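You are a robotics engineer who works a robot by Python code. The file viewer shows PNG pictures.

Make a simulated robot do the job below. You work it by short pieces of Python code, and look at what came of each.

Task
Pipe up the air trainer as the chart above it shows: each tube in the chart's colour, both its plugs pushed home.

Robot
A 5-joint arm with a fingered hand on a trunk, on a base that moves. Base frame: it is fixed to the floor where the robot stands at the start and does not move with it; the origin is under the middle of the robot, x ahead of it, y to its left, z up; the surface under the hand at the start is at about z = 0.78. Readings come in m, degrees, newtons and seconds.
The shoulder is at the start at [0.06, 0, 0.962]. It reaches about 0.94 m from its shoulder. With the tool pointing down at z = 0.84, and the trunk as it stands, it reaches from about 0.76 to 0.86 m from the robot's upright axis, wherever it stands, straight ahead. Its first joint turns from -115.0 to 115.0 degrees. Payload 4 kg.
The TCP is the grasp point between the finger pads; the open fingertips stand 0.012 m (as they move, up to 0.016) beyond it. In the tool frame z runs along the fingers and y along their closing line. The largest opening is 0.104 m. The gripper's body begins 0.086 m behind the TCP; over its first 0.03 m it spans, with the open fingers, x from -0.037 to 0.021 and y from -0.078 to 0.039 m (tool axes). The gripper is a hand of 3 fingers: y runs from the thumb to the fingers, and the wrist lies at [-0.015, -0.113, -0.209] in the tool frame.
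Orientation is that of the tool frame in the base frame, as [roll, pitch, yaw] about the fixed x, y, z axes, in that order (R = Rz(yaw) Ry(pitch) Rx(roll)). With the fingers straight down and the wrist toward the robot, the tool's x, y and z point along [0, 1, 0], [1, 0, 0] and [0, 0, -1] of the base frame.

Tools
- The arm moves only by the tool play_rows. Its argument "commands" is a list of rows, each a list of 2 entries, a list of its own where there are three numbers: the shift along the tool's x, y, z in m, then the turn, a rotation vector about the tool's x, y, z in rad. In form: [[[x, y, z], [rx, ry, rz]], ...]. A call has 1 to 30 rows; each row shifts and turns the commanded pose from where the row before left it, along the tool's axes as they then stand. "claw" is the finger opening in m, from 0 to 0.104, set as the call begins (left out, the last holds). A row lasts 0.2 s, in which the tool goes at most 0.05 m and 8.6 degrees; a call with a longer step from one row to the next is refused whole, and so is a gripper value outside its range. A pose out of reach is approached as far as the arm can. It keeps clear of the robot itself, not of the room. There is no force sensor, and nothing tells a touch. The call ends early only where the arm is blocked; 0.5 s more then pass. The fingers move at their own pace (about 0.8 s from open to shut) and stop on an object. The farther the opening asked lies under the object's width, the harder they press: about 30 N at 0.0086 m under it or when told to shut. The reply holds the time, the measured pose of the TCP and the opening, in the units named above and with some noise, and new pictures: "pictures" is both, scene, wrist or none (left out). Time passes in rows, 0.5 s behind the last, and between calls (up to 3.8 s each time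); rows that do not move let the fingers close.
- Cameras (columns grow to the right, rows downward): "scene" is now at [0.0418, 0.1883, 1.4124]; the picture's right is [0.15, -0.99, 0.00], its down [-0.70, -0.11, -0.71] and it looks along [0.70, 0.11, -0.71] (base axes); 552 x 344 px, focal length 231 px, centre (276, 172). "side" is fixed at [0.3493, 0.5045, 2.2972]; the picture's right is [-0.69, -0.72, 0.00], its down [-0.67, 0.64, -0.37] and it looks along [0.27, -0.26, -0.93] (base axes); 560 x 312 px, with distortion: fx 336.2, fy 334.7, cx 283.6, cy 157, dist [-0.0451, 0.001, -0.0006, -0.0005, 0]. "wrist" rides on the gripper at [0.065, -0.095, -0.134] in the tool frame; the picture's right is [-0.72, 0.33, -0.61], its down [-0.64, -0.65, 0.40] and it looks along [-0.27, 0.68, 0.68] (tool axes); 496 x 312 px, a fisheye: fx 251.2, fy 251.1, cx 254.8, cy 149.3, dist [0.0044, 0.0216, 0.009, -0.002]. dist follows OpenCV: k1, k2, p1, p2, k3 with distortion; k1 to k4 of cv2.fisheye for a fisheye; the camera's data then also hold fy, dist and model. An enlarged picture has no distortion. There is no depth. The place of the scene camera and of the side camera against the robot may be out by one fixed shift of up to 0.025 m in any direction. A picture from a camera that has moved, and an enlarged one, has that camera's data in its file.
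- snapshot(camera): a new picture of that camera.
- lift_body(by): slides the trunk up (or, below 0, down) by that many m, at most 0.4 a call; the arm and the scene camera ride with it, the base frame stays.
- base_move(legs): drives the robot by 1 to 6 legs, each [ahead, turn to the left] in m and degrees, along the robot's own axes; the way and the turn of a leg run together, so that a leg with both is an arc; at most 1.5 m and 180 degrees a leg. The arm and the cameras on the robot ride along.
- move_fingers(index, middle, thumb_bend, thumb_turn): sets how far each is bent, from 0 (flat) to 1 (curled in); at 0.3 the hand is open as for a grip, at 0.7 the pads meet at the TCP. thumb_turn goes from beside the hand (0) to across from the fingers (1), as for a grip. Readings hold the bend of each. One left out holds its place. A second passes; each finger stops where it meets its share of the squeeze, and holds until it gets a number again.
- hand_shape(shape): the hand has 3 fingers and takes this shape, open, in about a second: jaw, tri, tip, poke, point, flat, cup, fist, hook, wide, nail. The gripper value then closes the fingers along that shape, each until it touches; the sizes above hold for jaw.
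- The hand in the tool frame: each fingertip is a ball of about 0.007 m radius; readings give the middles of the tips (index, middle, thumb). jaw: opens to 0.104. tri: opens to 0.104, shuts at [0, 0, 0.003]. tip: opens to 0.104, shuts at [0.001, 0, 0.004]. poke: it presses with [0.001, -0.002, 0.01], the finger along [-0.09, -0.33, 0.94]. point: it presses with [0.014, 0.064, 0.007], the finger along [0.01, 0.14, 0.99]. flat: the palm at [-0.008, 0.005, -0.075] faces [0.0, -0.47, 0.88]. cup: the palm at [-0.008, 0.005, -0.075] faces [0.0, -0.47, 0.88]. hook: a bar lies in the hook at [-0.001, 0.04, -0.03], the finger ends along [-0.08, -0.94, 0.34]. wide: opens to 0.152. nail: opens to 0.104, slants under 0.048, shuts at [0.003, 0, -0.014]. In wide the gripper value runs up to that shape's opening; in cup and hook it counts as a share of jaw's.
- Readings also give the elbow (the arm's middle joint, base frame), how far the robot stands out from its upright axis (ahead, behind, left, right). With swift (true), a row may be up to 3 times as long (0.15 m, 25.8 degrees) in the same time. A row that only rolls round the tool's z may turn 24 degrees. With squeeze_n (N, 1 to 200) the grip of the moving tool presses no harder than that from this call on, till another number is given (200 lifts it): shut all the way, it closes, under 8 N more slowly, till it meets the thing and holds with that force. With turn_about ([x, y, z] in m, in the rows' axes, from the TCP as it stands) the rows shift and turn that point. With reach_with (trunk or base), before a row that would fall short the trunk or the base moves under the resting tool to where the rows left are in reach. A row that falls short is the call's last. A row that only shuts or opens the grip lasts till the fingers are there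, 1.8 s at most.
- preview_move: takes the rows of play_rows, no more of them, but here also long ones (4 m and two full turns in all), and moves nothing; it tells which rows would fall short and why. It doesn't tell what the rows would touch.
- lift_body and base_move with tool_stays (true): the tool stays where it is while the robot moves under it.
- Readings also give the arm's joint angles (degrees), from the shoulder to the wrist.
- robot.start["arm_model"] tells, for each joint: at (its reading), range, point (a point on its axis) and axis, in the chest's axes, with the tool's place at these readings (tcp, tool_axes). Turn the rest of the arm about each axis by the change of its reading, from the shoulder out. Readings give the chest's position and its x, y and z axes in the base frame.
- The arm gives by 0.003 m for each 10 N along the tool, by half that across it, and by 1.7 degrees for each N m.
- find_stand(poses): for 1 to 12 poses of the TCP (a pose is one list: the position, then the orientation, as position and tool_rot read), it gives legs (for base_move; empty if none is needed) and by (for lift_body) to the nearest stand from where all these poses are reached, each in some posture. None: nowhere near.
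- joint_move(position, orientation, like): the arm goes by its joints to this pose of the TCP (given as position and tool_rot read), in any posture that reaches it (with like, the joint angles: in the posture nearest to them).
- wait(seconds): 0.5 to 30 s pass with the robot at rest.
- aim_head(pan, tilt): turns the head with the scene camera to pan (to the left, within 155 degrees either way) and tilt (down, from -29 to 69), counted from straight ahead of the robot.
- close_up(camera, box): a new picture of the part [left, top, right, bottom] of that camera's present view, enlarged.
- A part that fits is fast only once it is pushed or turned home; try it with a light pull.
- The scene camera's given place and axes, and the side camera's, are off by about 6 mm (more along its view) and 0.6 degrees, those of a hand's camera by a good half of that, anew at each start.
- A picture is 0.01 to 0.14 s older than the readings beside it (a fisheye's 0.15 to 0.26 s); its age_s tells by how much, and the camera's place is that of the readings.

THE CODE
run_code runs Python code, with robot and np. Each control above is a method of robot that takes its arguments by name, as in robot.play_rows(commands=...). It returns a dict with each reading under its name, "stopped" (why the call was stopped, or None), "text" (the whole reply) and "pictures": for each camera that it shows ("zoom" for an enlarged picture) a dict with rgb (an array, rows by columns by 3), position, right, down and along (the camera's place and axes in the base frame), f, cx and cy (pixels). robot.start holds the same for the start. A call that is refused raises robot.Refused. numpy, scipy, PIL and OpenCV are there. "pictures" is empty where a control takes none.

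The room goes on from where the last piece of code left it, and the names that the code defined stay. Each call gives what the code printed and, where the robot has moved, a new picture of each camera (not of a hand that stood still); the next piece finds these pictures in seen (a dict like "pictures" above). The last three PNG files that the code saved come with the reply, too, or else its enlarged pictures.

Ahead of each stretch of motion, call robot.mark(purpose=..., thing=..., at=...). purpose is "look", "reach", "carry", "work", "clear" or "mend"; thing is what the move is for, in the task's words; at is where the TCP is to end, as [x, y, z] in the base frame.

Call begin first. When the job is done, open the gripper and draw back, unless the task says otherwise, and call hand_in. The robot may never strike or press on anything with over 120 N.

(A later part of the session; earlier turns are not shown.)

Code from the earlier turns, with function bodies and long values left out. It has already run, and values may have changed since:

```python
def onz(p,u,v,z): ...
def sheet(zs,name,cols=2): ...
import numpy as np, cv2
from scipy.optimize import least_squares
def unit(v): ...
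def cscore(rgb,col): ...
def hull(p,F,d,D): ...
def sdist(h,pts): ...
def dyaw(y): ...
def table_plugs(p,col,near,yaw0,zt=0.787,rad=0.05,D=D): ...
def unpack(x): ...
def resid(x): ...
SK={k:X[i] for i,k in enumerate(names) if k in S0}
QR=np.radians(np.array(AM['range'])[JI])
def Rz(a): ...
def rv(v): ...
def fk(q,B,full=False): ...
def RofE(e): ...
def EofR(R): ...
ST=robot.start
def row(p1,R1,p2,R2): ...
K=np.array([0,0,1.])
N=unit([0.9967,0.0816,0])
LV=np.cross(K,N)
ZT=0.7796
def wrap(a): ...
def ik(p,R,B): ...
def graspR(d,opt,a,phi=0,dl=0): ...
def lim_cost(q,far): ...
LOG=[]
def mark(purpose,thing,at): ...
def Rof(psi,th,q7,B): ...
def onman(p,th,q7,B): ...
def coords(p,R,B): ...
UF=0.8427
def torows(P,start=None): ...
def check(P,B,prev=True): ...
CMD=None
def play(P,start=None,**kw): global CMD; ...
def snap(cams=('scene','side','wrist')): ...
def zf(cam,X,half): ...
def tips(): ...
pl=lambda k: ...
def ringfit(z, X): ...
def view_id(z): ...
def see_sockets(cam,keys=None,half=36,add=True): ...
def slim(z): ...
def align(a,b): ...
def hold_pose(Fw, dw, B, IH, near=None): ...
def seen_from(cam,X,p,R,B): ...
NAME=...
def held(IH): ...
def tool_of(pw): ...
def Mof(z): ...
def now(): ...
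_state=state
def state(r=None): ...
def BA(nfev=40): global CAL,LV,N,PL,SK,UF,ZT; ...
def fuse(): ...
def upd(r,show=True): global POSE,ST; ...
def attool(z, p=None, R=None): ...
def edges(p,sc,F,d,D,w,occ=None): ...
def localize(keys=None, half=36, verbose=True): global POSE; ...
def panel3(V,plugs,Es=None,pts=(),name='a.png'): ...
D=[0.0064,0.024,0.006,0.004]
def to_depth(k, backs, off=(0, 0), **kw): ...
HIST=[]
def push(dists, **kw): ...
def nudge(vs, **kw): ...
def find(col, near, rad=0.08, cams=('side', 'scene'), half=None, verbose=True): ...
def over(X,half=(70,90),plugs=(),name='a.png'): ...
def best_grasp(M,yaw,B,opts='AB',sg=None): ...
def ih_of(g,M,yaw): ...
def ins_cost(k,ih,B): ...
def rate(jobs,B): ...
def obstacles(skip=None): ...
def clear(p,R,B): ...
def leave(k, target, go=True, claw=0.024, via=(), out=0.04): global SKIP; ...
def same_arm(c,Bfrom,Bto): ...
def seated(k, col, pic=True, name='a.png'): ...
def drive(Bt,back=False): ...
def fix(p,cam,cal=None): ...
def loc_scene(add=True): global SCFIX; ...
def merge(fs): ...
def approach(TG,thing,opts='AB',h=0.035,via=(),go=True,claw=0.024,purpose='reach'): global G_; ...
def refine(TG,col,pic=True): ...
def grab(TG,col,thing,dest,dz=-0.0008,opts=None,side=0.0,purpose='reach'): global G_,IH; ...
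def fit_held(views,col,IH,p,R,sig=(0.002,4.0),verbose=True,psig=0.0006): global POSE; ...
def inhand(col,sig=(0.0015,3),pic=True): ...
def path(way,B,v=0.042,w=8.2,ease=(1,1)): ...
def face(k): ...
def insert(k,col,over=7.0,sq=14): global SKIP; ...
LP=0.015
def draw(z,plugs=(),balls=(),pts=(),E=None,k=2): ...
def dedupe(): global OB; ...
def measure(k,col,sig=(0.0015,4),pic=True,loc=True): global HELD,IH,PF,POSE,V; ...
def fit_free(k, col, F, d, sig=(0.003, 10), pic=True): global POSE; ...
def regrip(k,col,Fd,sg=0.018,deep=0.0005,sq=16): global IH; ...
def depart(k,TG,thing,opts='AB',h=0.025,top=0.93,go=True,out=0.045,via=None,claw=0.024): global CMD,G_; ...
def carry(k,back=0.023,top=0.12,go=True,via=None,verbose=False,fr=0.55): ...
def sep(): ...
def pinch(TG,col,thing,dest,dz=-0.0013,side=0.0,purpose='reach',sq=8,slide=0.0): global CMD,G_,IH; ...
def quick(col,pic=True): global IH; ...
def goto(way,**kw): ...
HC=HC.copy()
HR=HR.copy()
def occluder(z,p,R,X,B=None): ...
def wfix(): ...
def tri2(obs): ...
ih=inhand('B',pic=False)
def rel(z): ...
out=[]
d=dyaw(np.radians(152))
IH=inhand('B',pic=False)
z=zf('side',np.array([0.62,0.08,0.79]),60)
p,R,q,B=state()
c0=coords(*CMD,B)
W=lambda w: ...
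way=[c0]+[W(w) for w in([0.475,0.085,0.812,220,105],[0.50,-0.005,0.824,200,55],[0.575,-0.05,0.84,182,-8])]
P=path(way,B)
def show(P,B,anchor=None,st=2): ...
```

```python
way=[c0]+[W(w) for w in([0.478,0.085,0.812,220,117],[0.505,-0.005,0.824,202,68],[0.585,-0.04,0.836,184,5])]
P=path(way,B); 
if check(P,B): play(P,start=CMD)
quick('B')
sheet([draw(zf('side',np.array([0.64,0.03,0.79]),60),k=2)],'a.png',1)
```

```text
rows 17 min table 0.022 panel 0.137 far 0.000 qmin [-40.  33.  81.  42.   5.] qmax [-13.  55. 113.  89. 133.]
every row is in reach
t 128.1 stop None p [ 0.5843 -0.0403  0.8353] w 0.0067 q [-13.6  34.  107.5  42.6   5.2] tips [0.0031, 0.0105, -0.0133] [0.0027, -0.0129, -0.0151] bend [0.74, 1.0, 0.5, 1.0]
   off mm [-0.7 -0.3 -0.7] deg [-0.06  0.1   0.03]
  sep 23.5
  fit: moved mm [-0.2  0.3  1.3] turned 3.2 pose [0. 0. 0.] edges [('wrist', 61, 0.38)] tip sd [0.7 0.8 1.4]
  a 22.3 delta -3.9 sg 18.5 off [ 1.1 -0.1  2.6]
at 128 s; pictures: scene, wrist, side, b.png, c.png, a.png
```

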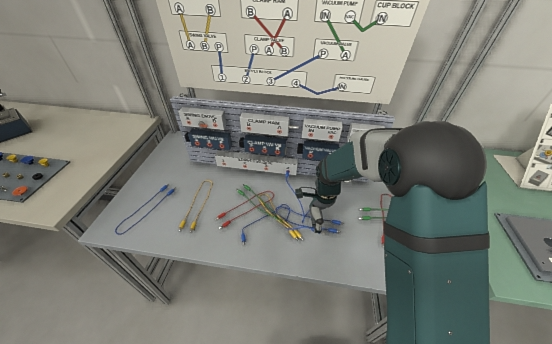

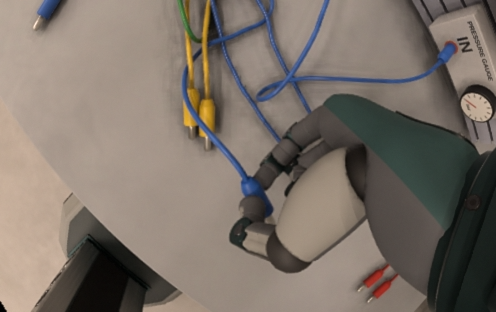

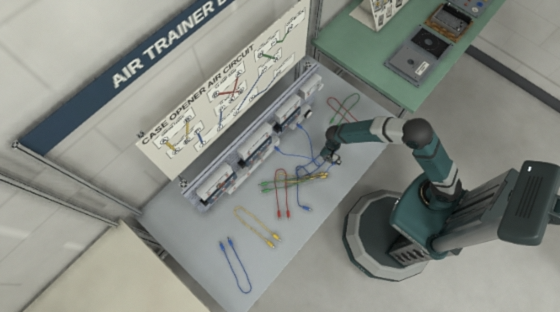

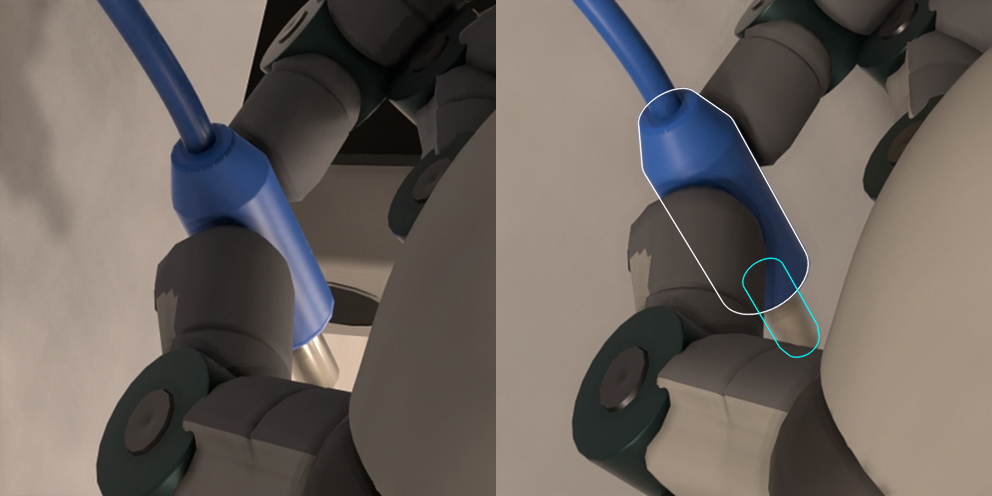

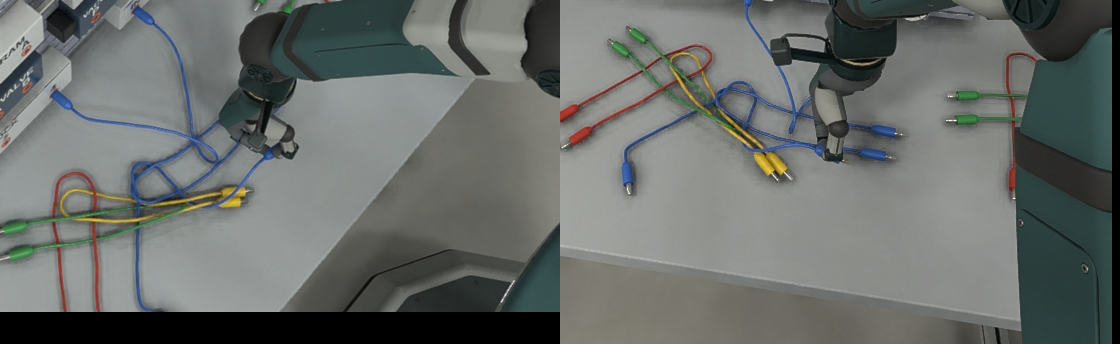

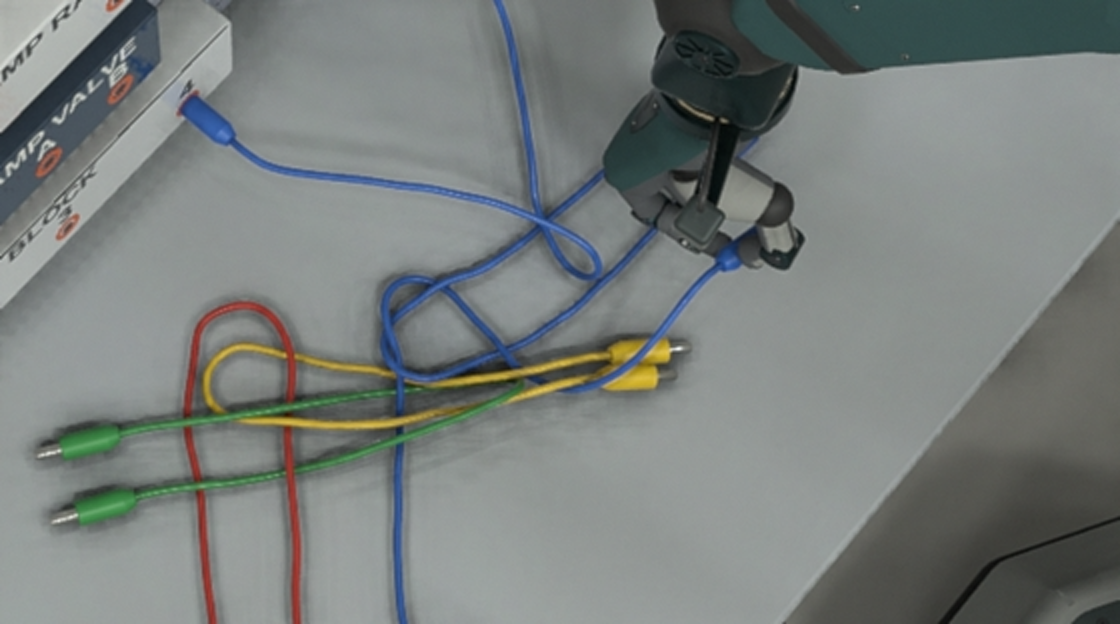

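```python
IH=inhand('B',pic=False); k='S3'
p,R,q,B=state(); c0=coords(*CMD,B)
c3=coords(*hold_pose(SK[k]-N*0.028,N,B,IH),B); c2=coords(*hold_pose(SK[k]-N*0.065+K*0.012-LV*0.015,N,B,IH),B); print(c3[:3],np.degrees(c3[3:]))
way=[c0]+[W(w) for w in([0.64,-0.07,0.842,175,-42],[0.705,-0.025,0.858,167,-85],[0.73,0.09,0.858,165,-98])]+[c2,c3]
P=path(way,B,v=0.032); ok=check(P,B); show(P,B,np.array([0.66,0.055,0.785]))
```

```text
fit: moved mm [ 0.1 -0.3 -0.3] turned 0.2 pose [-0.7 -0.7  2.1] edges [('wrist', 61, 0.45), ('side', 26, 0.29), ('scene', 28, 0.82)] tip sd [0.4 0.3 1.1]
  a 22.2 delta -4.0 sg 18.3 off [ 1.  -0.4  2.4]
[0.7939 0.1865 0.8301] [162.6318 -76.1366]
rows 22 min table 0.041 panel 0.031 far 0.000 qmin [-30.  34.  50.  32. -98.] qmax [-11.  65. 108.  48.   1.]
every row is in reach
[ 0.589 -0.046  0.836] [-13.  34. 108.  42.   1.] [0.043 0.135] head -91 pitch -14 len 0.124 dir -128/31
[ 0.607 -0.062  0.837] [-11.  34. 107.  39. -15.] [0.046 0.123] head -76 pitch -15 len 0.131 dir -118/30
[ 0.625 -0.069  0.84 ] [-11.  34. 106.  37. -31.] [0.05  0.117] head -59 pitch -14 len 0.133 dir -110/31
[ 0.645 -0.07   0.843] [-12.  34. 105.  35. -46.] [0.054 0.115] head -44 pitch -12 len 0.133 dir -103/32
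[ 0.665 -0.062  0.848] [-13.  34. 104.  34. -60.] [0.06  0.111] head -28 pitch -9 len 0.130 dir -95/36
[ 0.687 -0.047  0.855] [-14.  34. 102.  32. -74.] [0.065 0.111] head -13 pitch -6 len 0.124 dir -84/41
[ 0.708 -0.018  0.858] [-17.  36.  99.  32. -87.] [0.067 0.098] head 3 pitch -3 len 0.112 dir -68/48
[0.72  0.041 0.858] [-22.  39.  94.  33. -95.] [0.065 0.076] head 16 pitch -1 len 0.093 dir -21/62
[0.733 0.101 0.858] [-27.  44.  85.  36. -97.] [0.063 0.06 ] head 22 pitch 0 len 0.106 dir 39/50
[0.748 0.151 0.848] [-29.  51.  73.  39. -80.] [0.058 0.057] head 8 pitch 0 len 0.138 dir 55/31
[0.784 0.183 0.833] [-30.  62.  55.  46. -76.] [0.044 0.041] head 5 pitch 0 len 0.176 dir 51/19
[0.794 0.186 0.83 ] [-29.  65.  50.  48. -76.] [0.041 0.031] head 5 pitch -0 len 0.183 dir 49/17
at 128 s; pictures: scene, wrist, side, 910_zoom.png, 911_zoom.png, 912_zoom.png
```

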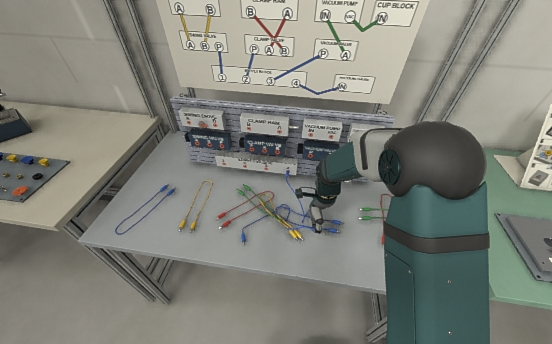

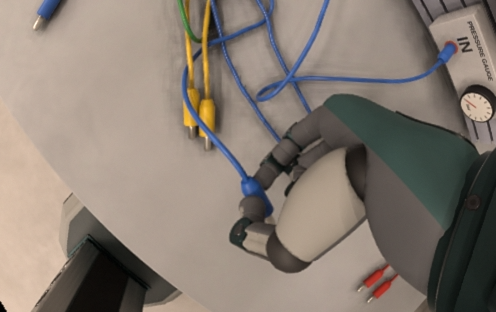

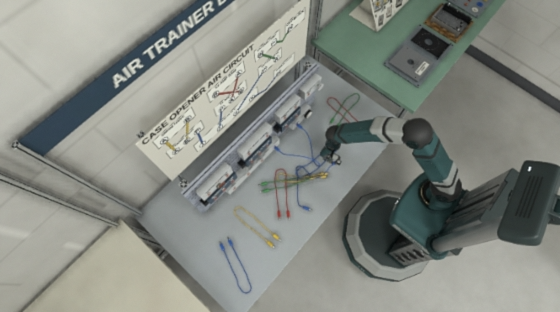

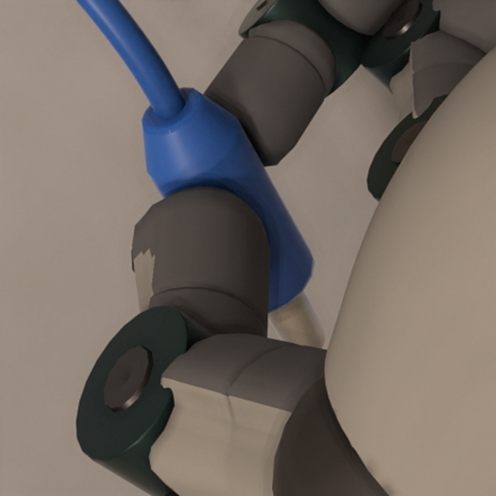

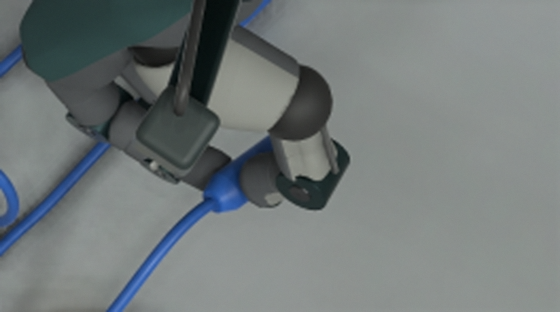

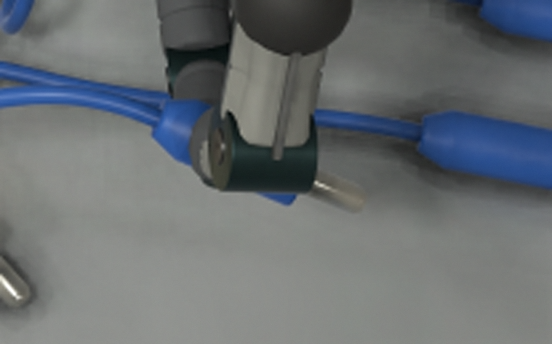

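```python
way=[c0]+[W(w) for w in([0.635,-0.06,0.838,178,-22],[0.70,-0.02,0.846,168,-58],[0.722,0.085,0.85,163,-88])]+[c2,c3]
P=path(way,B,v=0.032)
if check(P,B): play(P,start=CMD)
wfix(); print('sep',sep()); measure(k,'B')
sheet([draw(zf('side',np.array([0.68,0.06,0.79]),60),k=2)],'c.png',1)
```

```text
rows 20 min table 0.041 panel 0.031 far 0.000 qmin [-30.  34.  50.  30. -88.] qmax [-11.  65. 107.  48.   1.]
every row is in reach
t 132.5 stop None p [0.7954 0.185  0.829 ] w 0.0059 q [-29.4  65.5  48.1  49.2 -76.1] tips [0.0045, 0.009, -0.0132] [0.0027, -0.0129, -0.0151] bend [0.75, 1.0, 0.5, 1.0]
   off mm [ 1.5 -1.4 -1.2] deg [-0.06  0.16 -0.11]
sep 22.05583822936684
  localize [('SVB', 0.7), ('SVP', 0.7), ('CVA', 0.7), ('S1', 2.0)] shift mm [-0.2 -1.3  0.8] deg [-0.03 -0.02  0.04] res [-0.8  0.1  0.5 -0.3 -0.1  0.2  0.4 -0.1]
  fit: moved mm [ 0.6 -0.4  0.3] turned 8.5 pose [-0.1  0.1 -0. ] edges [('wrist', 64, 0.5), ('side', 0, 0), ('scene', 71, 0.47)] tip sd [0.5 0.3 0.6]
  a 14.2 delta -1.4 sg 18.0 off [ 0.7 -0.1  2.7]
  tip off [-12.7   0.3   2.6] face off [-27.6  -1.4   1.2] dir deg [6.3 5.4]
at 135 s; pictures: scene, wrist, side, a.png, c.png
```

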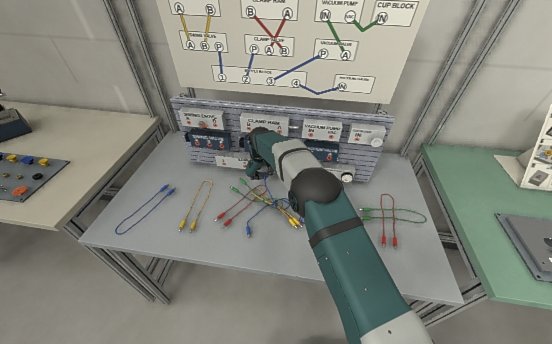

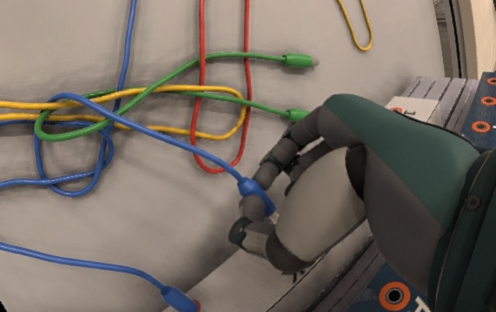

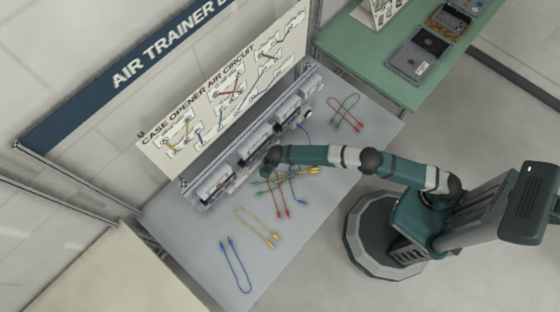

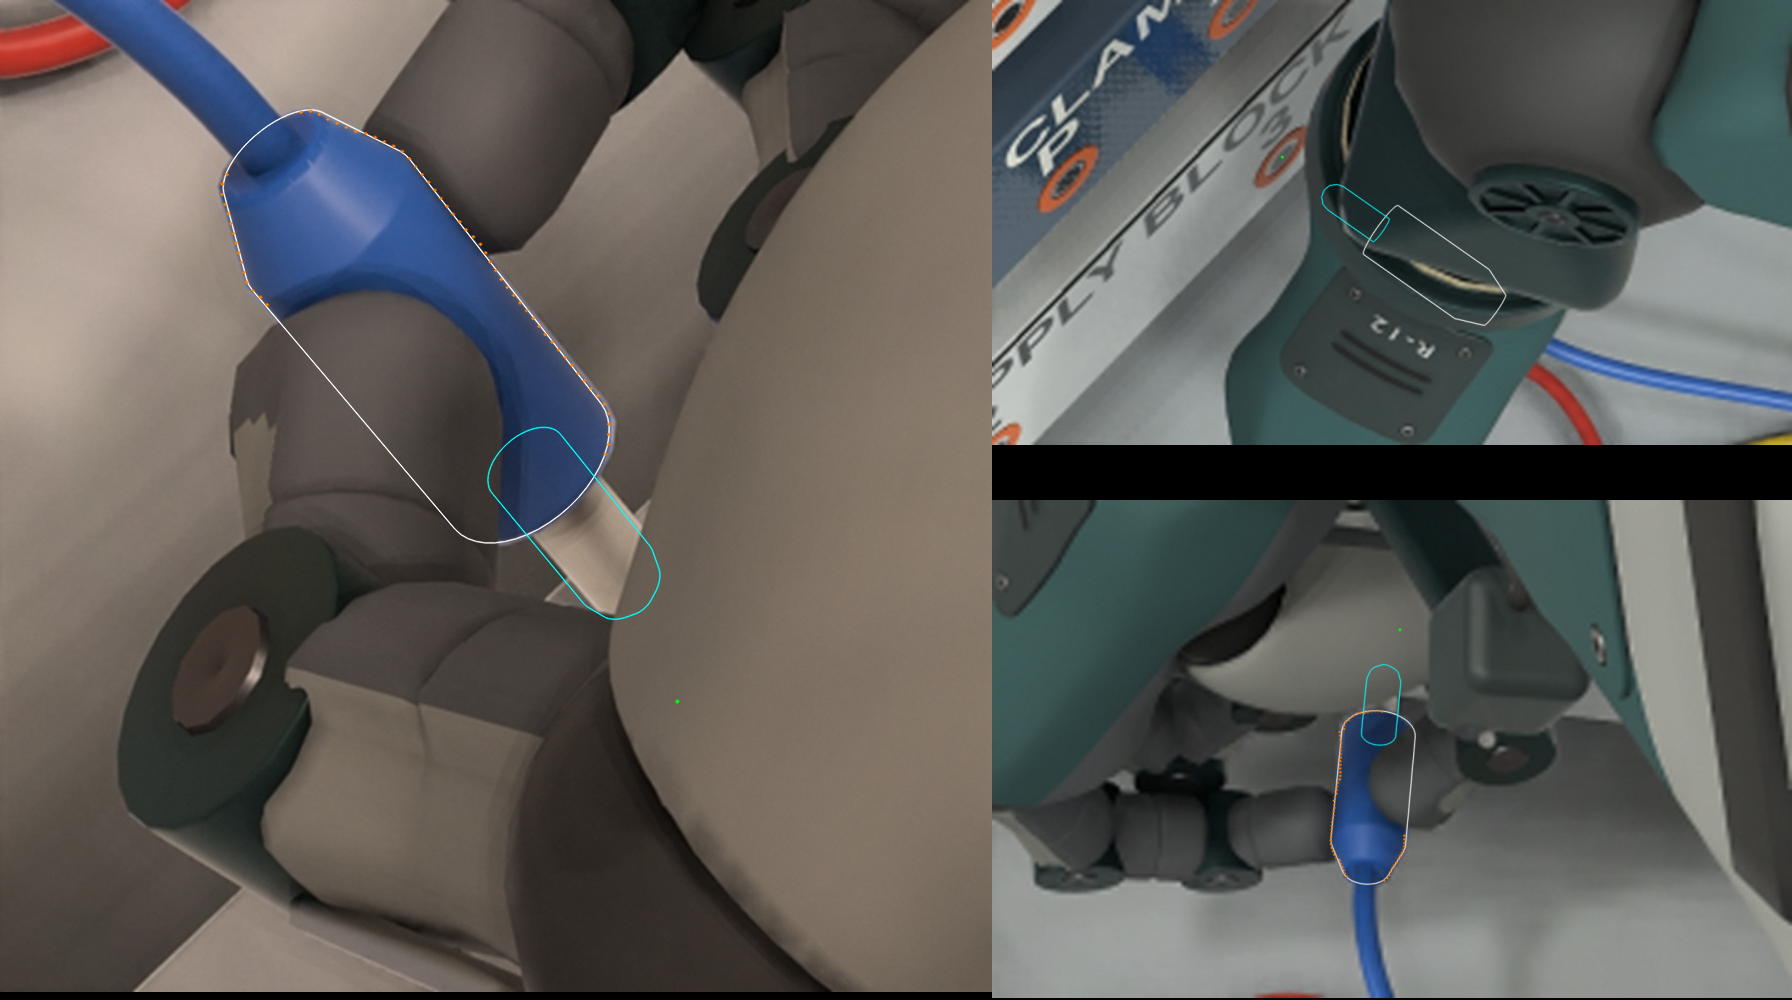

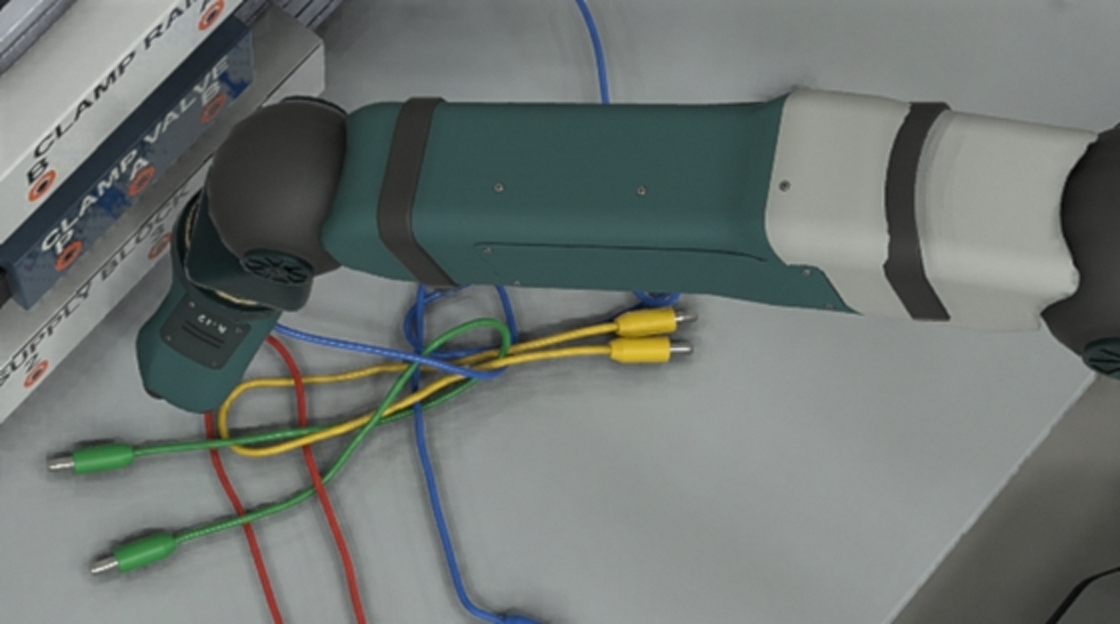

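```python
measure(k,'B',pic=False)
p,R,q,B=state()
for b in(0.018,0.009,0,-0.008):
    h=hold_pose(SK[k]-N*b,N,B,IH); c=clear(*h,B); print(b,np.round(c[:2],4),np.degrees(c[2]).round(0),np.round(((h[0]+HC@h[1].T)@N+HR-UF)*1000))
print(np.round(((p+HC@R.T)@N+HR-UF)*1000)); print(np.round(((p+HC@R.T)[:,2])*1000))
```

```text
localize [('SVB', 0.7), ('SVP', 0.7), ('CVA', 0.7), ('S1', 2.0)] shift mm [-0.2 -1.3  0.8] deg [-0.03 -0.02  0.04] res [-0.7 -0.   0.5 -0.2 -0.1  0.2  0.3 -0.1]
  fit: moved mm [ 0.1 -0.   0.1] turned 1.4 pose [-0.   0.1 -0. ] edges [('wrist', 64, 0.46), ('side', 0, 0), ('scene', 72, 0.47)] tip sd [0.5 0.3 0.6]
  a 12.9 delta -1.0 sg 17.9 off [ 0.6 -0.1  2.8]
  tip off [-12.9   0.8   3. ] face off [-27.6  -1.1   1.3] dir deg [7.4 6.3]
0.018 [0.0405 0.0114] [-29.  83.  12.  73. -69.] [ -29.  -26.  -31.  -36.  -45.  -25.  -27.  -27.  -18.  -15.  -21.  -19.  -15.  -11.  -14.  -16. -111.  -85.]
0.009 [0.0405 0.0024] [-28.  83.  12.  73. -69.] [ -20.  -17.  -22.  -27.  -36.  -16.  -18.  -18.   -9.   -6.  -12.  -10.   -6.   -2.   -5.   -7. -102.  -76.]
0 [ 0.0405 -0.0066] [-28.  83.  12.  73. -70.] [-11.  -8. -13. -18. -27.  -7.  -9.  -9.   0.   3.  -3.  -1.   3.   7.   4.   2. -93. -67.]
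-0.008 [ 0.0404 -0.0146] [-28.  83.  12.  73. -70.] [ -3.  -0.  -5. -10. -19.   1.  -1.  -1.   8.  11.   5.   7.  11.  15.  12.  10. -85. -59.]
[ -39.  -35.  -43.  -52.  -67.  -34.  -40.  -44.  -31.  -30.  -39.  -43.  -40.  -38.  -44.  -51. -131. -110.]
[ 830.  850.  830.  835.  882.  864.  892.  913.  856.  841.  841.  906.  936.  976. 1017. 1061.  977.  987.]
at 135 s; pictures: 946_zoom.png, 947_zoom.png, 948_zoom.png
```

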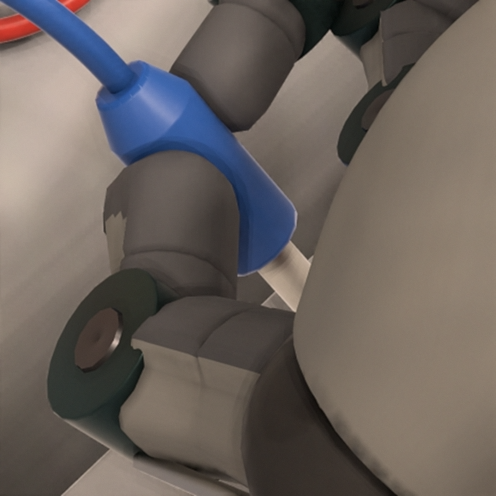

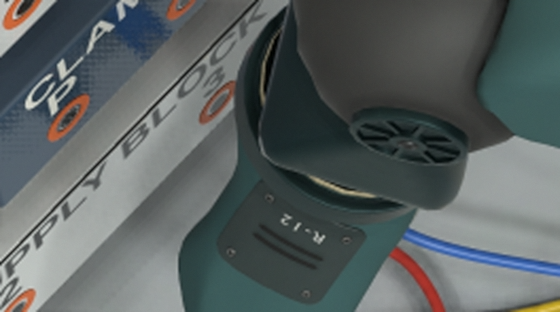

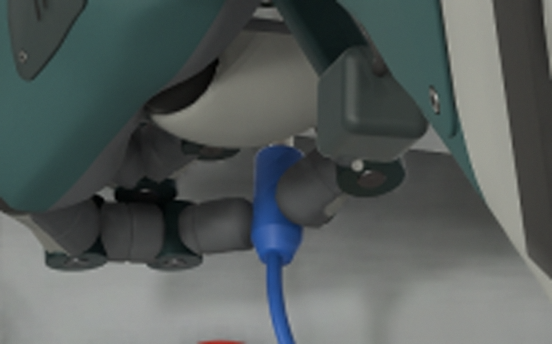

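```python
def tipoff(k): F,d=held(IH); return (F+d*LP-SK[k])@np.stack([N,LV,K],1)*1000
def gripoff(k):
    F,d=held(IH); tp=np.array(ST['fingertips']); sg=(IH[0]-(tp[0]+tp[2])/2)@IH[1]; return (F-d*sg-SK[k])@np.stack([N,LV,K],1)*1000
t=tipoff(k); e=np.array([-2.0,-0.2,-0.3])-t
mark('work','plug into socket '+NAME[k],state()[0]+N*0.028)
nudge([e*[.5,.7,.7],e*[.5,.3,.3]]); wfix(); measure(k,'B'); print(gripoff(k))
```

```text
t 135.5 stop None p [0.8059 0.1845 0.8257] w 0.0069 q [-28.9  68.   43.8  51.  -76.6] tips [0.0038, 0.0085, -0.0145] [0.004, -0.0129, -0.0145] bend [0.75, 1.0, 0.5, 1.0]
   off mm [-0.2  0.8 -0.8] deg [ 0.15 -0.02 -0.06]
  localize [('SVP', 0.7), ('CVA', 0.7), ('S1', 0.7)] shift mm [-0.8 -0.6  1.3] deg [-0.01 -0.    0.08] res [ 0.1 -0.   0.   0.1 -0.2 -0.2]
  fit: moved mm [ 0.3 -0.3 -0.3] turned 0.5 pose [-0.2 -0.8 -0.4] edges [('wrist', 61, 0.47), ('side', 0, 0), ('scene', 70, 0.48)] tip sd [0.5 0.3 0.7]
  a 12.6 delta -0.6 sg 17.9 off [ 0.6 -0.1  2.9]
  tip off [-3.5 -0.6  0.2] face off [-18.3  -2.6  -1.4] dir deg [7.8 6.4]
[-35.9298  -5.0787  -3.4367]
at 136 s; pictures: scene, wrist, side, a.png
```

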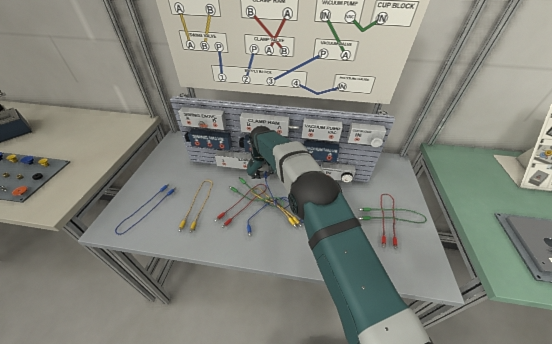

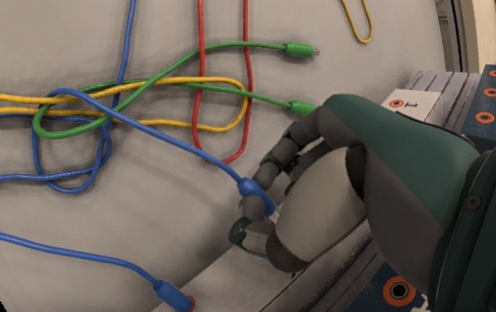

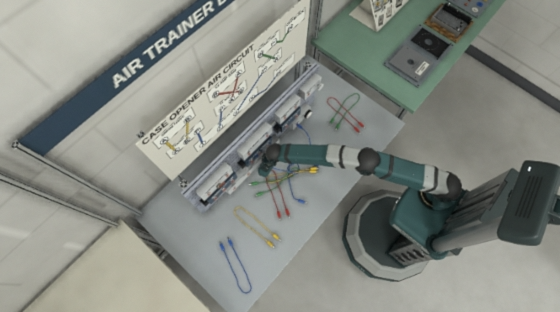

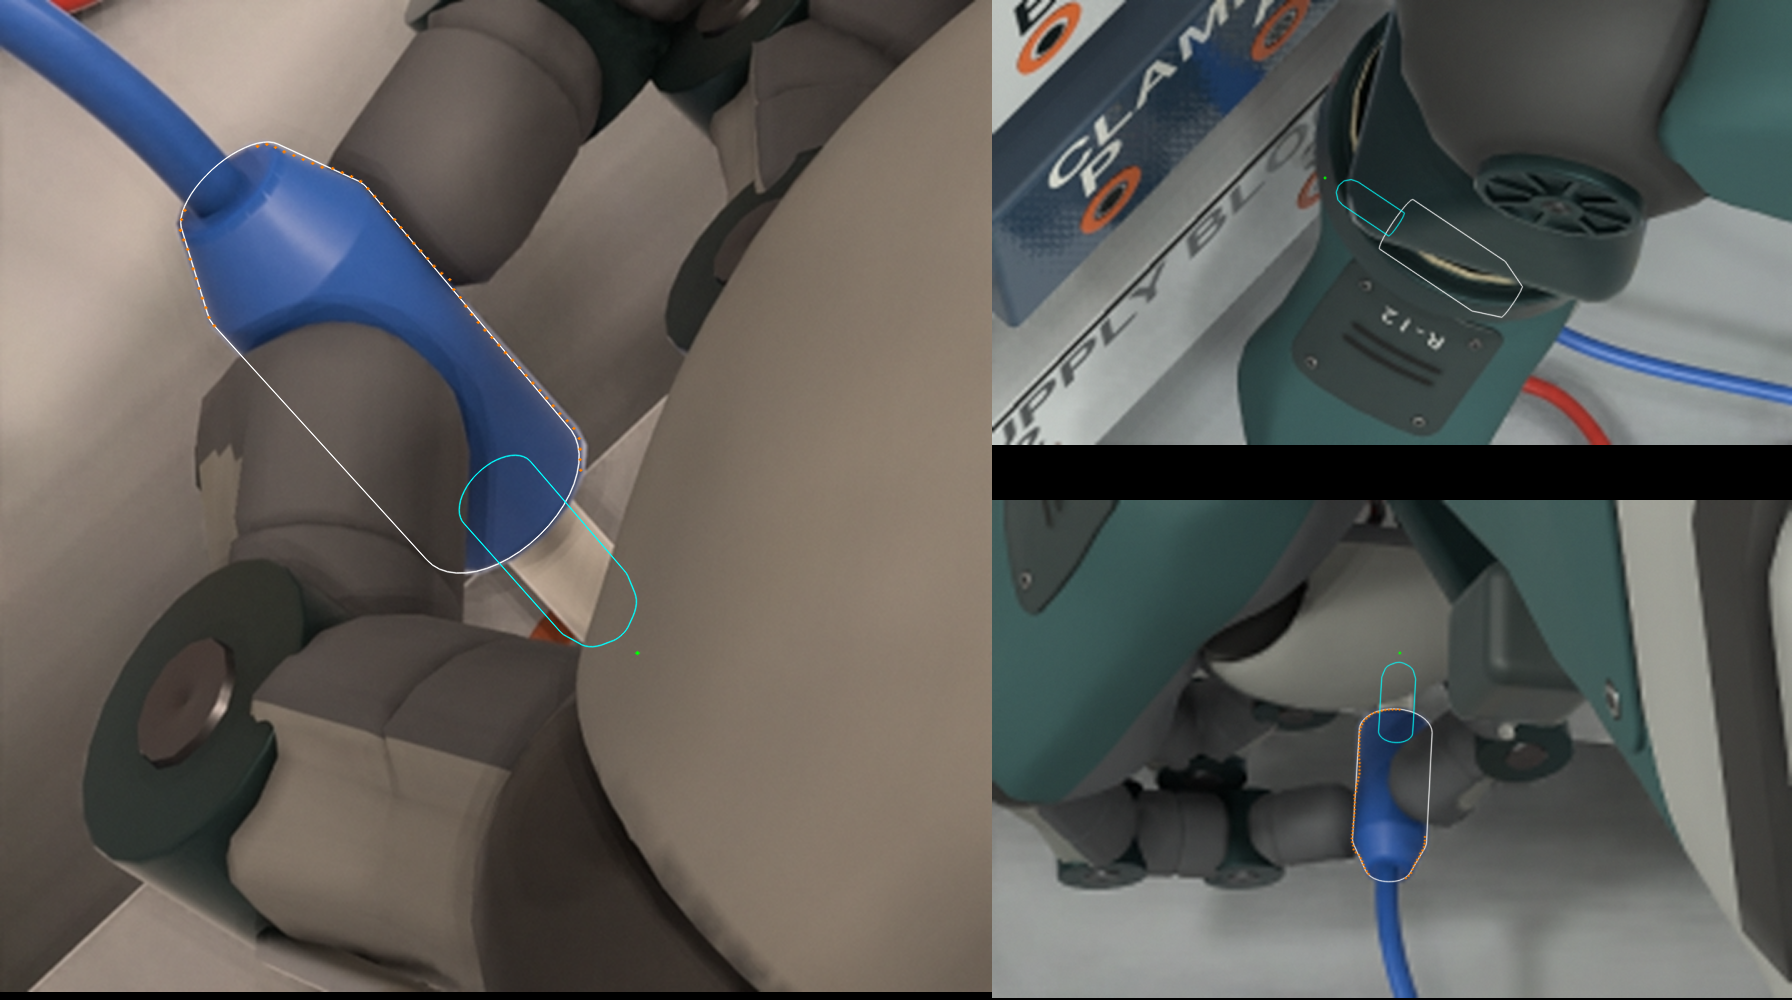

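```python
nudge([[3.5,0.3,-0.2],[3.0,0.3,0.0],[1.0,1.5,1.1],[0.6,1.5,1.1],[0.6,1.3,1.1]]); wfix(); measure(k,'B',sig=(0.0015,8)); print(gripoff(k))
```

```text
t 137.0 stop None p [0.8135 0.191  0.8302] w 0.0067 q [-29.   71.2  36.9  54.7 -76.5] tips [0.0029, 0.0085, -0.014] [0.0054, -0.0141, -0.014] bend [0.75, 1.0, 0.5, 1.0]
   off mm [0.3 2.3 0.5] deg [ 0.13 -0.01 -0.08]
  localize [('SVB', 0.7), ('SVP', 0.7), ('CVA', 0.7), ('S1', 0.7)] shift mm [-0.4 -1.9  0.5] deg [-0.03  0.03  0.05] res [-1.   0.3  0.7 -0.2 -0.1  0.2  0.1 -0.4]
  fit: moved mm [ 1.3 -0.1  0. ] turned 11.2 pose [-0.2  0.3 -0.1] edges [('wrist', 50, 0.59), ('side', 0, 0), ('scene', 69, 0.53)] tip sd [0.5 0.4 0.9]
  a 22.3 delta -5.8 sg 17.2 off [1.1 0.3 2.7]
  tip off [ 4.3 -0.9  0.6] face off [-10.7  -0.4   0.4] dir deg [-1.6  0.8]
[-27.9172   0.0714   0.2136]
at 137 s; pictures: scene, wrist, side, a.png
```

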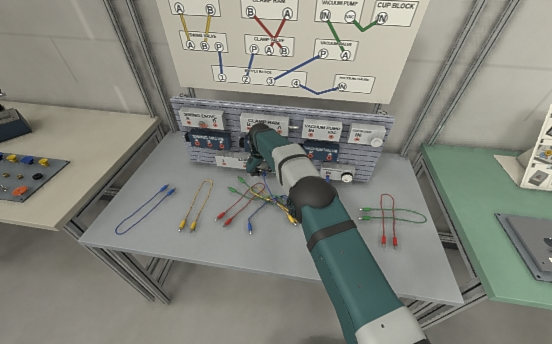

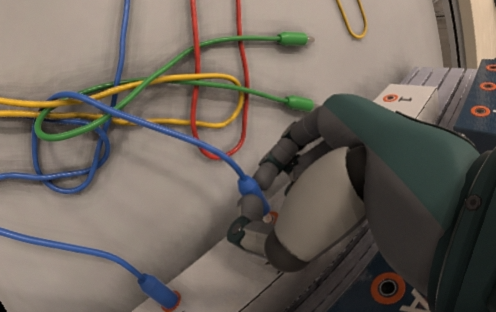

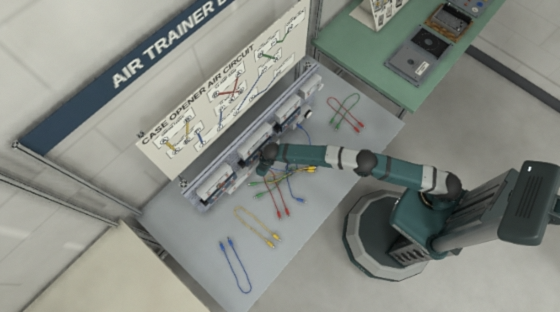

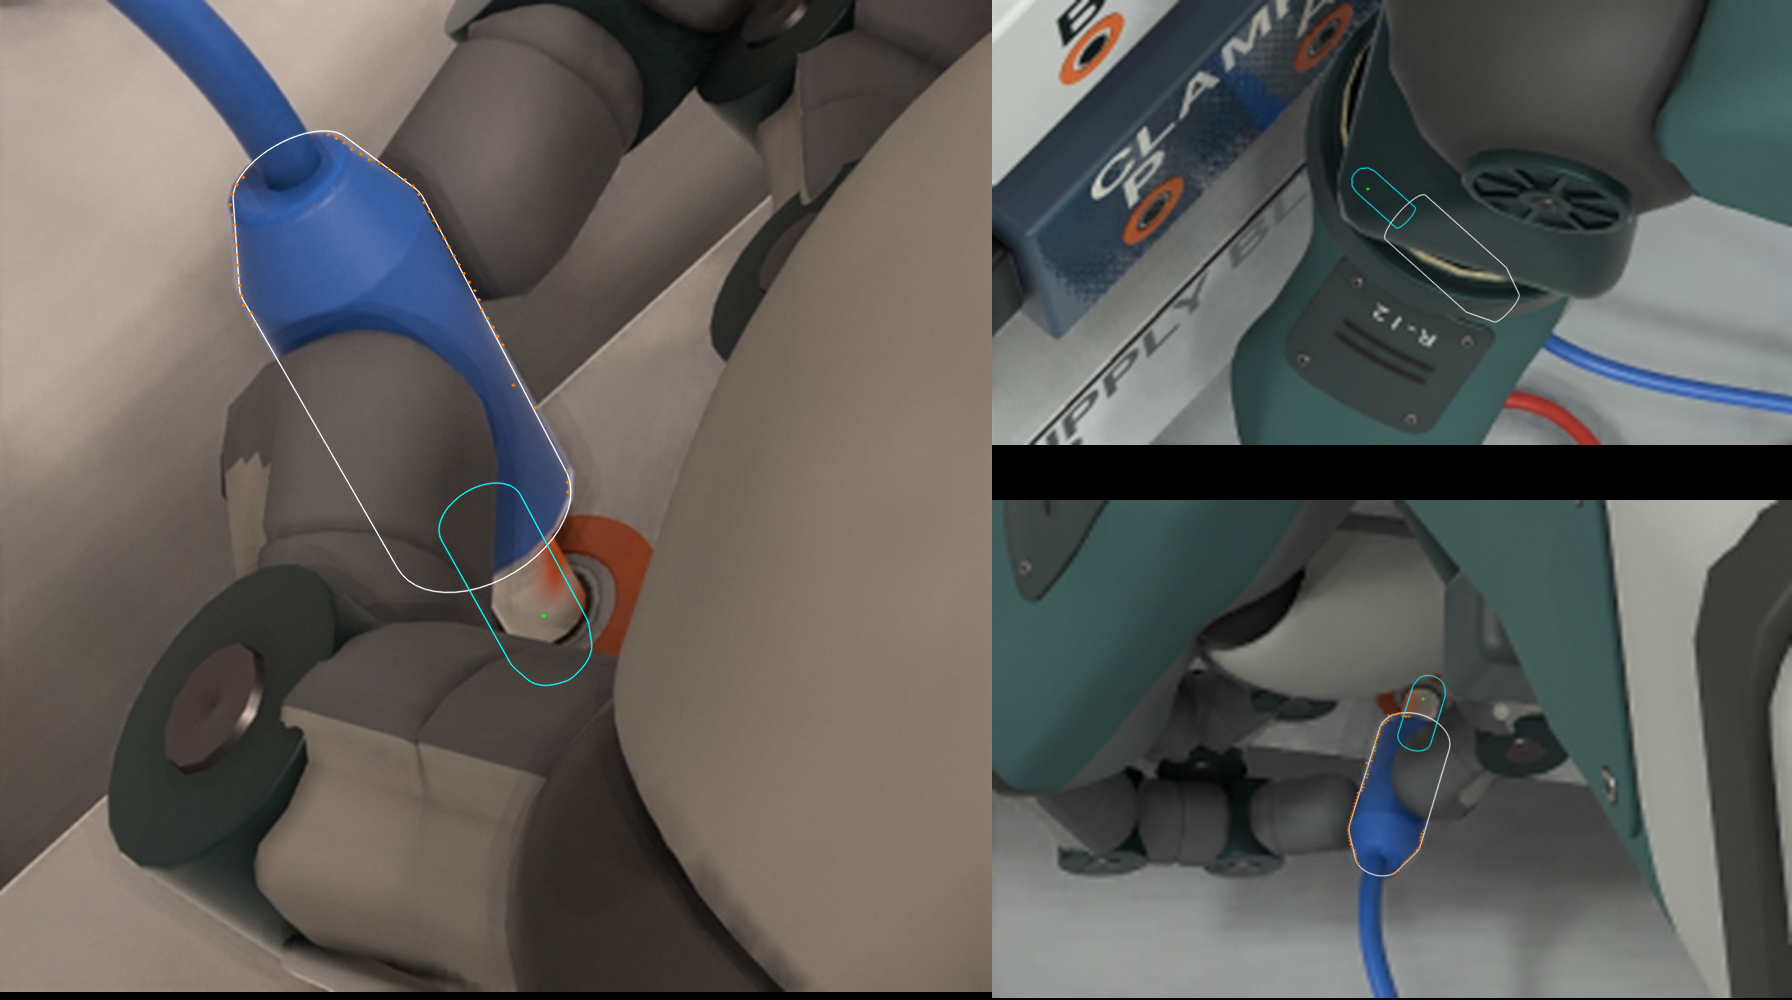

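```python
def dir_t(a,dl,opt='A'):
    a,dl=np.radians([a,dl]); return np.array([(-1 if opt=='A' else 1)*np.cos(a)*np.cos(dl),np.sin(dl),np.sin(a)*np.cos(dl)])
def lean_push(k,steps,a_to=None,lat=None,**kw):
    # press along the socket by these mm; meanwhile the hand leans about the grip to a_to and the grip comes onto the axis
    global IH
    p,R,q,B=state(); tp=np.array(ST['fingertips']); sg=(IH[0]-(tp[0]+tp[2])/2)@IH[1]; g=IH[0]-IH[1]*sg; G=p+R@g; n0=R.T@N
    a0=np.degrees(np.arctan2(n0[2],abs(n0[0]))); dl=np.degrees(np.arcsin(n0[1])); opt='A' if n0[0]<0 else 'B'; a_to=a0 if a_to is None else a_to
    e=SK[k]-G; e=e-N*(e@N) if lat is None else (LV*lat[0]+K*lat[1])*1e-3; s=np.cumsum(steps)*1e-3; P=[]
    for i,si in enumerate(s):
        f=(i+1)/len(s); P.append(hold_pose(G+N*si+e*min(1,2*f),N,B,(g,dir_t(a0+(a_to-a0)*f,dl,opt))))
    st=hold_pose(G,N,B,(g,n0))
    if check(P,B):
        play(P,start=st,**kw); d=dir_t(a_to,dl,opt); IH=(g+d*sg,d)
lean_push(k,[2,2,2,2],a_to=29,claw=0.0,squeeze_n=15); wfix(); measure(k,'B',sig=(0.0015,5)); print(gripoff(k))
```

```text
rows 4 min table 0.041 panel 0.007 far 0.000 qmin [-29.  65.  42.  42. -81.] qmax [-29.  69.  49.  51. -78.]
every row is in reach
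t 138.3 stop None p [0.8199 0.1919 0.8321] w 0.0064 q [-28.9  65.6  48.7  42.6 -80.4] tips [0.0029, 0.0085, -0.014] [0.0054, -0.0141, -0.014] bend [0.75, 1.0, 0.5, 1.0]
   off mm [-1.9  1.   0.8] deg [0.07 0.14 0.  ]
  localize [('SVA', 0.7), ('SVP', 0.7), ('CVA', 0.7), ('S1', 0.7), ('S3', 2.0)] shift mm [-0.5 -1.6 -0.6] deg [-0.12  0.11  0.01] res [ 0.2  0.4 -0.5 -0.1  0.1  0.3 -0.3 -0.5  0.2 -0.8]
  fit: moved mm [ 0.3 -0.2 -0.5] turned 2.6 pose [0.  0.1 0.1] edges [('wrist', 47, 0.65), ('side', 0, 0), ('scene', 55, 0.52)] tip sd [0.6 0.5 1.4]
  a 27.5 delta -6.2 sg 17.0 off [1.2 0.1 2.2]
  tip off [ 9.4 -1.   1.9] face off [-5.6 -0.7  1.3] dir deg [-1.1  2.1]
[-22.6038  -0.353    0.7329]
at 138 s; pictures: scene, wrist, side, a.png
```

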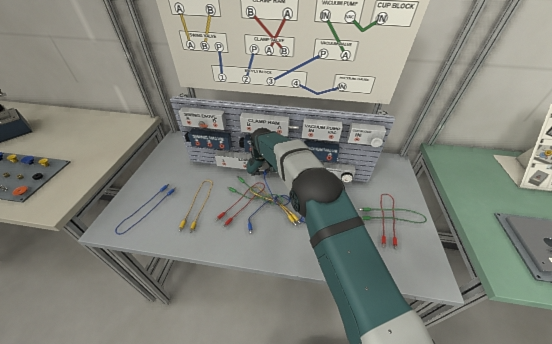

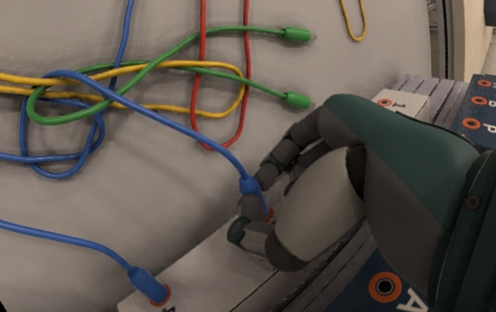

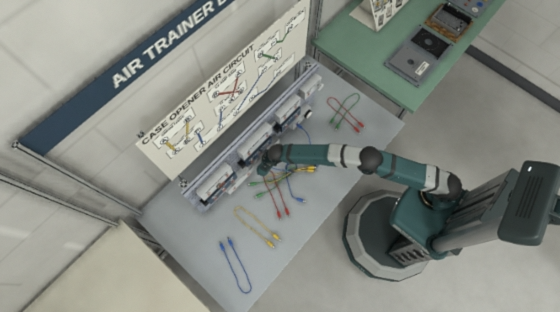

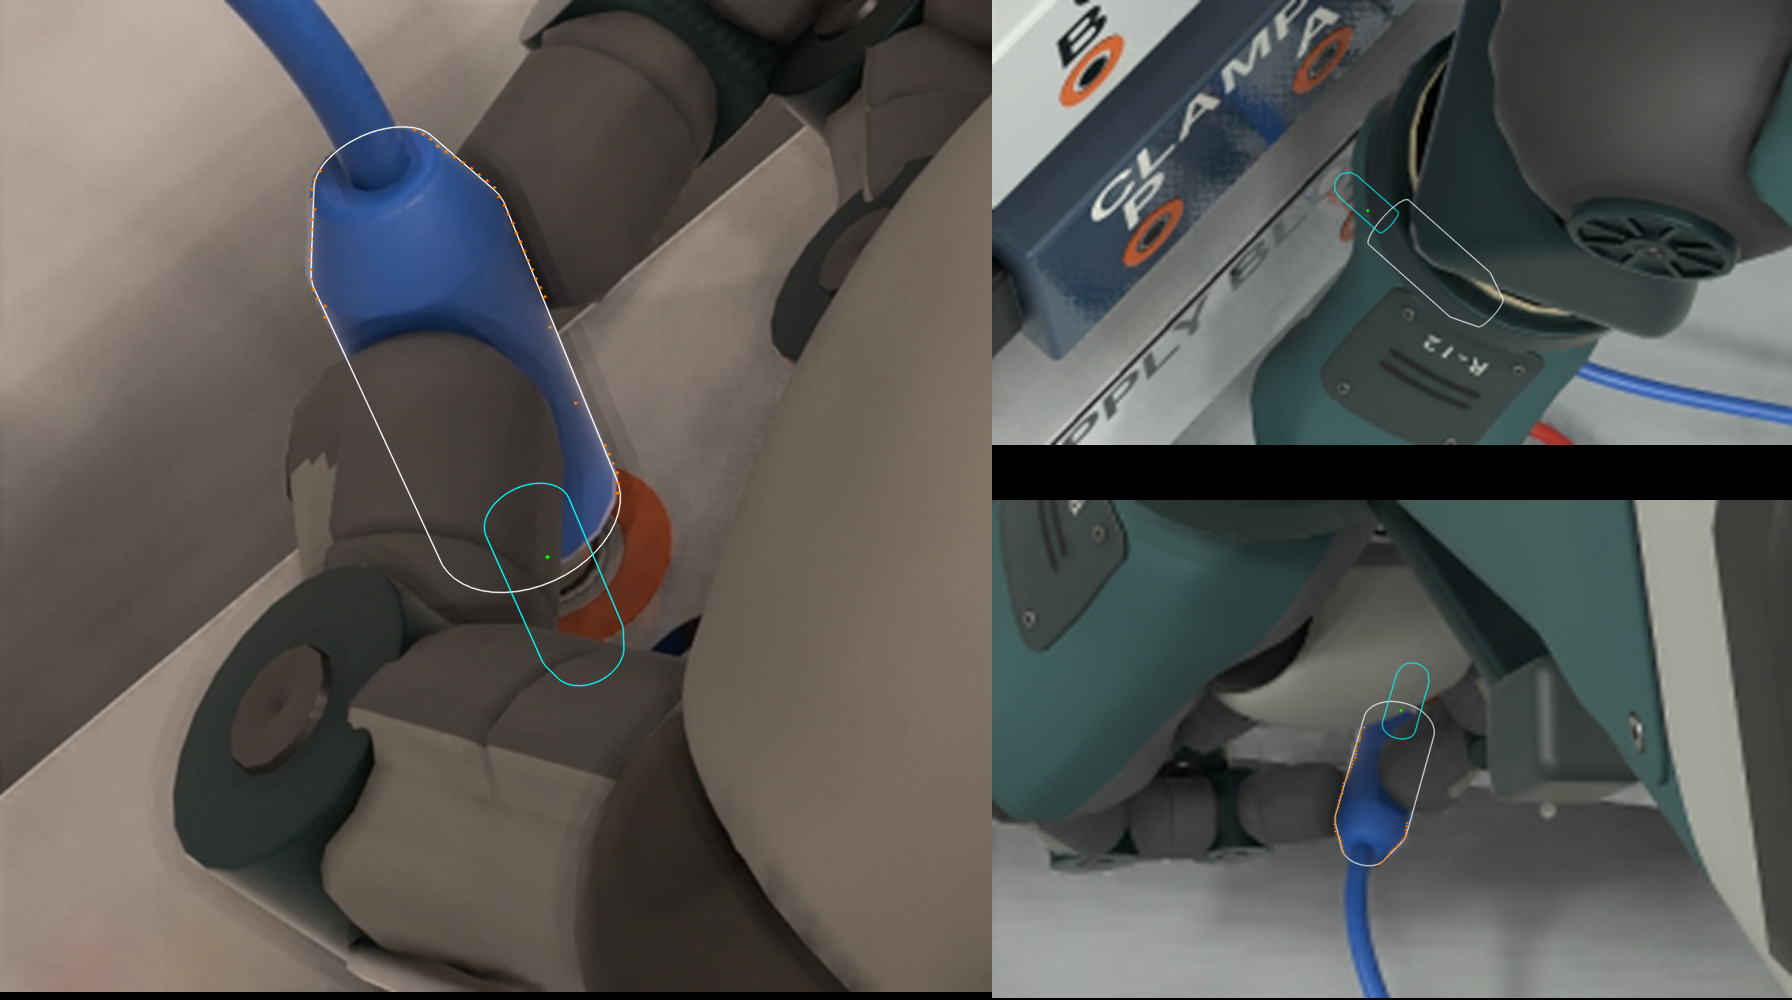

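```python
nudge([[3,0,0],[3,0,0],[2.5,0,0],[1.5,0,0]]); wfix(); measure(k,'B',sig=(0.0025,3)); print(gripoff(k))
```

```text
t 139.6 stop None p [0.8282 0.1928 0.8305] w 0.0068 q [-28.6  68.2  43.7  45.1 -80.7] tips [0.0041, 0.0088, -0.0141] [0.0062, -0.0136, -0.0147] bend [0.75, 1.0, 0.5, 1.0]
   off mm [-1.2  1.6 -1.1] deg [ 0.19 -0.11 -0.05]
  localize [('SVA', 0.7), ('SVB', 0.7), ('SVP', 0.7), ('CVA', 0.7), ('S1', 0.7), ('S3', 2.0)] shift mm [-0.3 -0.9  1.2] deg [-0.01  0.07  0.02] res [ 0.6  0.1 -0.1  0.2 -0.8 -0.1  0.2  0.3 -0.2 -0.3 -0.  -0.6]
  fit: moved mm [ 6.3  1.  -2.9] turned 1.7 pose [-0. -0. -0.] edges [('wrist', 63, 0.5), ('side', 0, 0), ('scene', 76, 0.46)] tip sd [0.5 0.3 0.7]
  a 28.9 delta -5.1 sg 11.2 off [1.4 0.2 2.5]
  tip off [10.9  0.2  0.3] face off [-4.1  0.4  0.1] dir deg [-0.9  0.5]
[-15.2633   0.6195   0.0575]
at 140 s; pictures: scene, wrist, side, a.png
```

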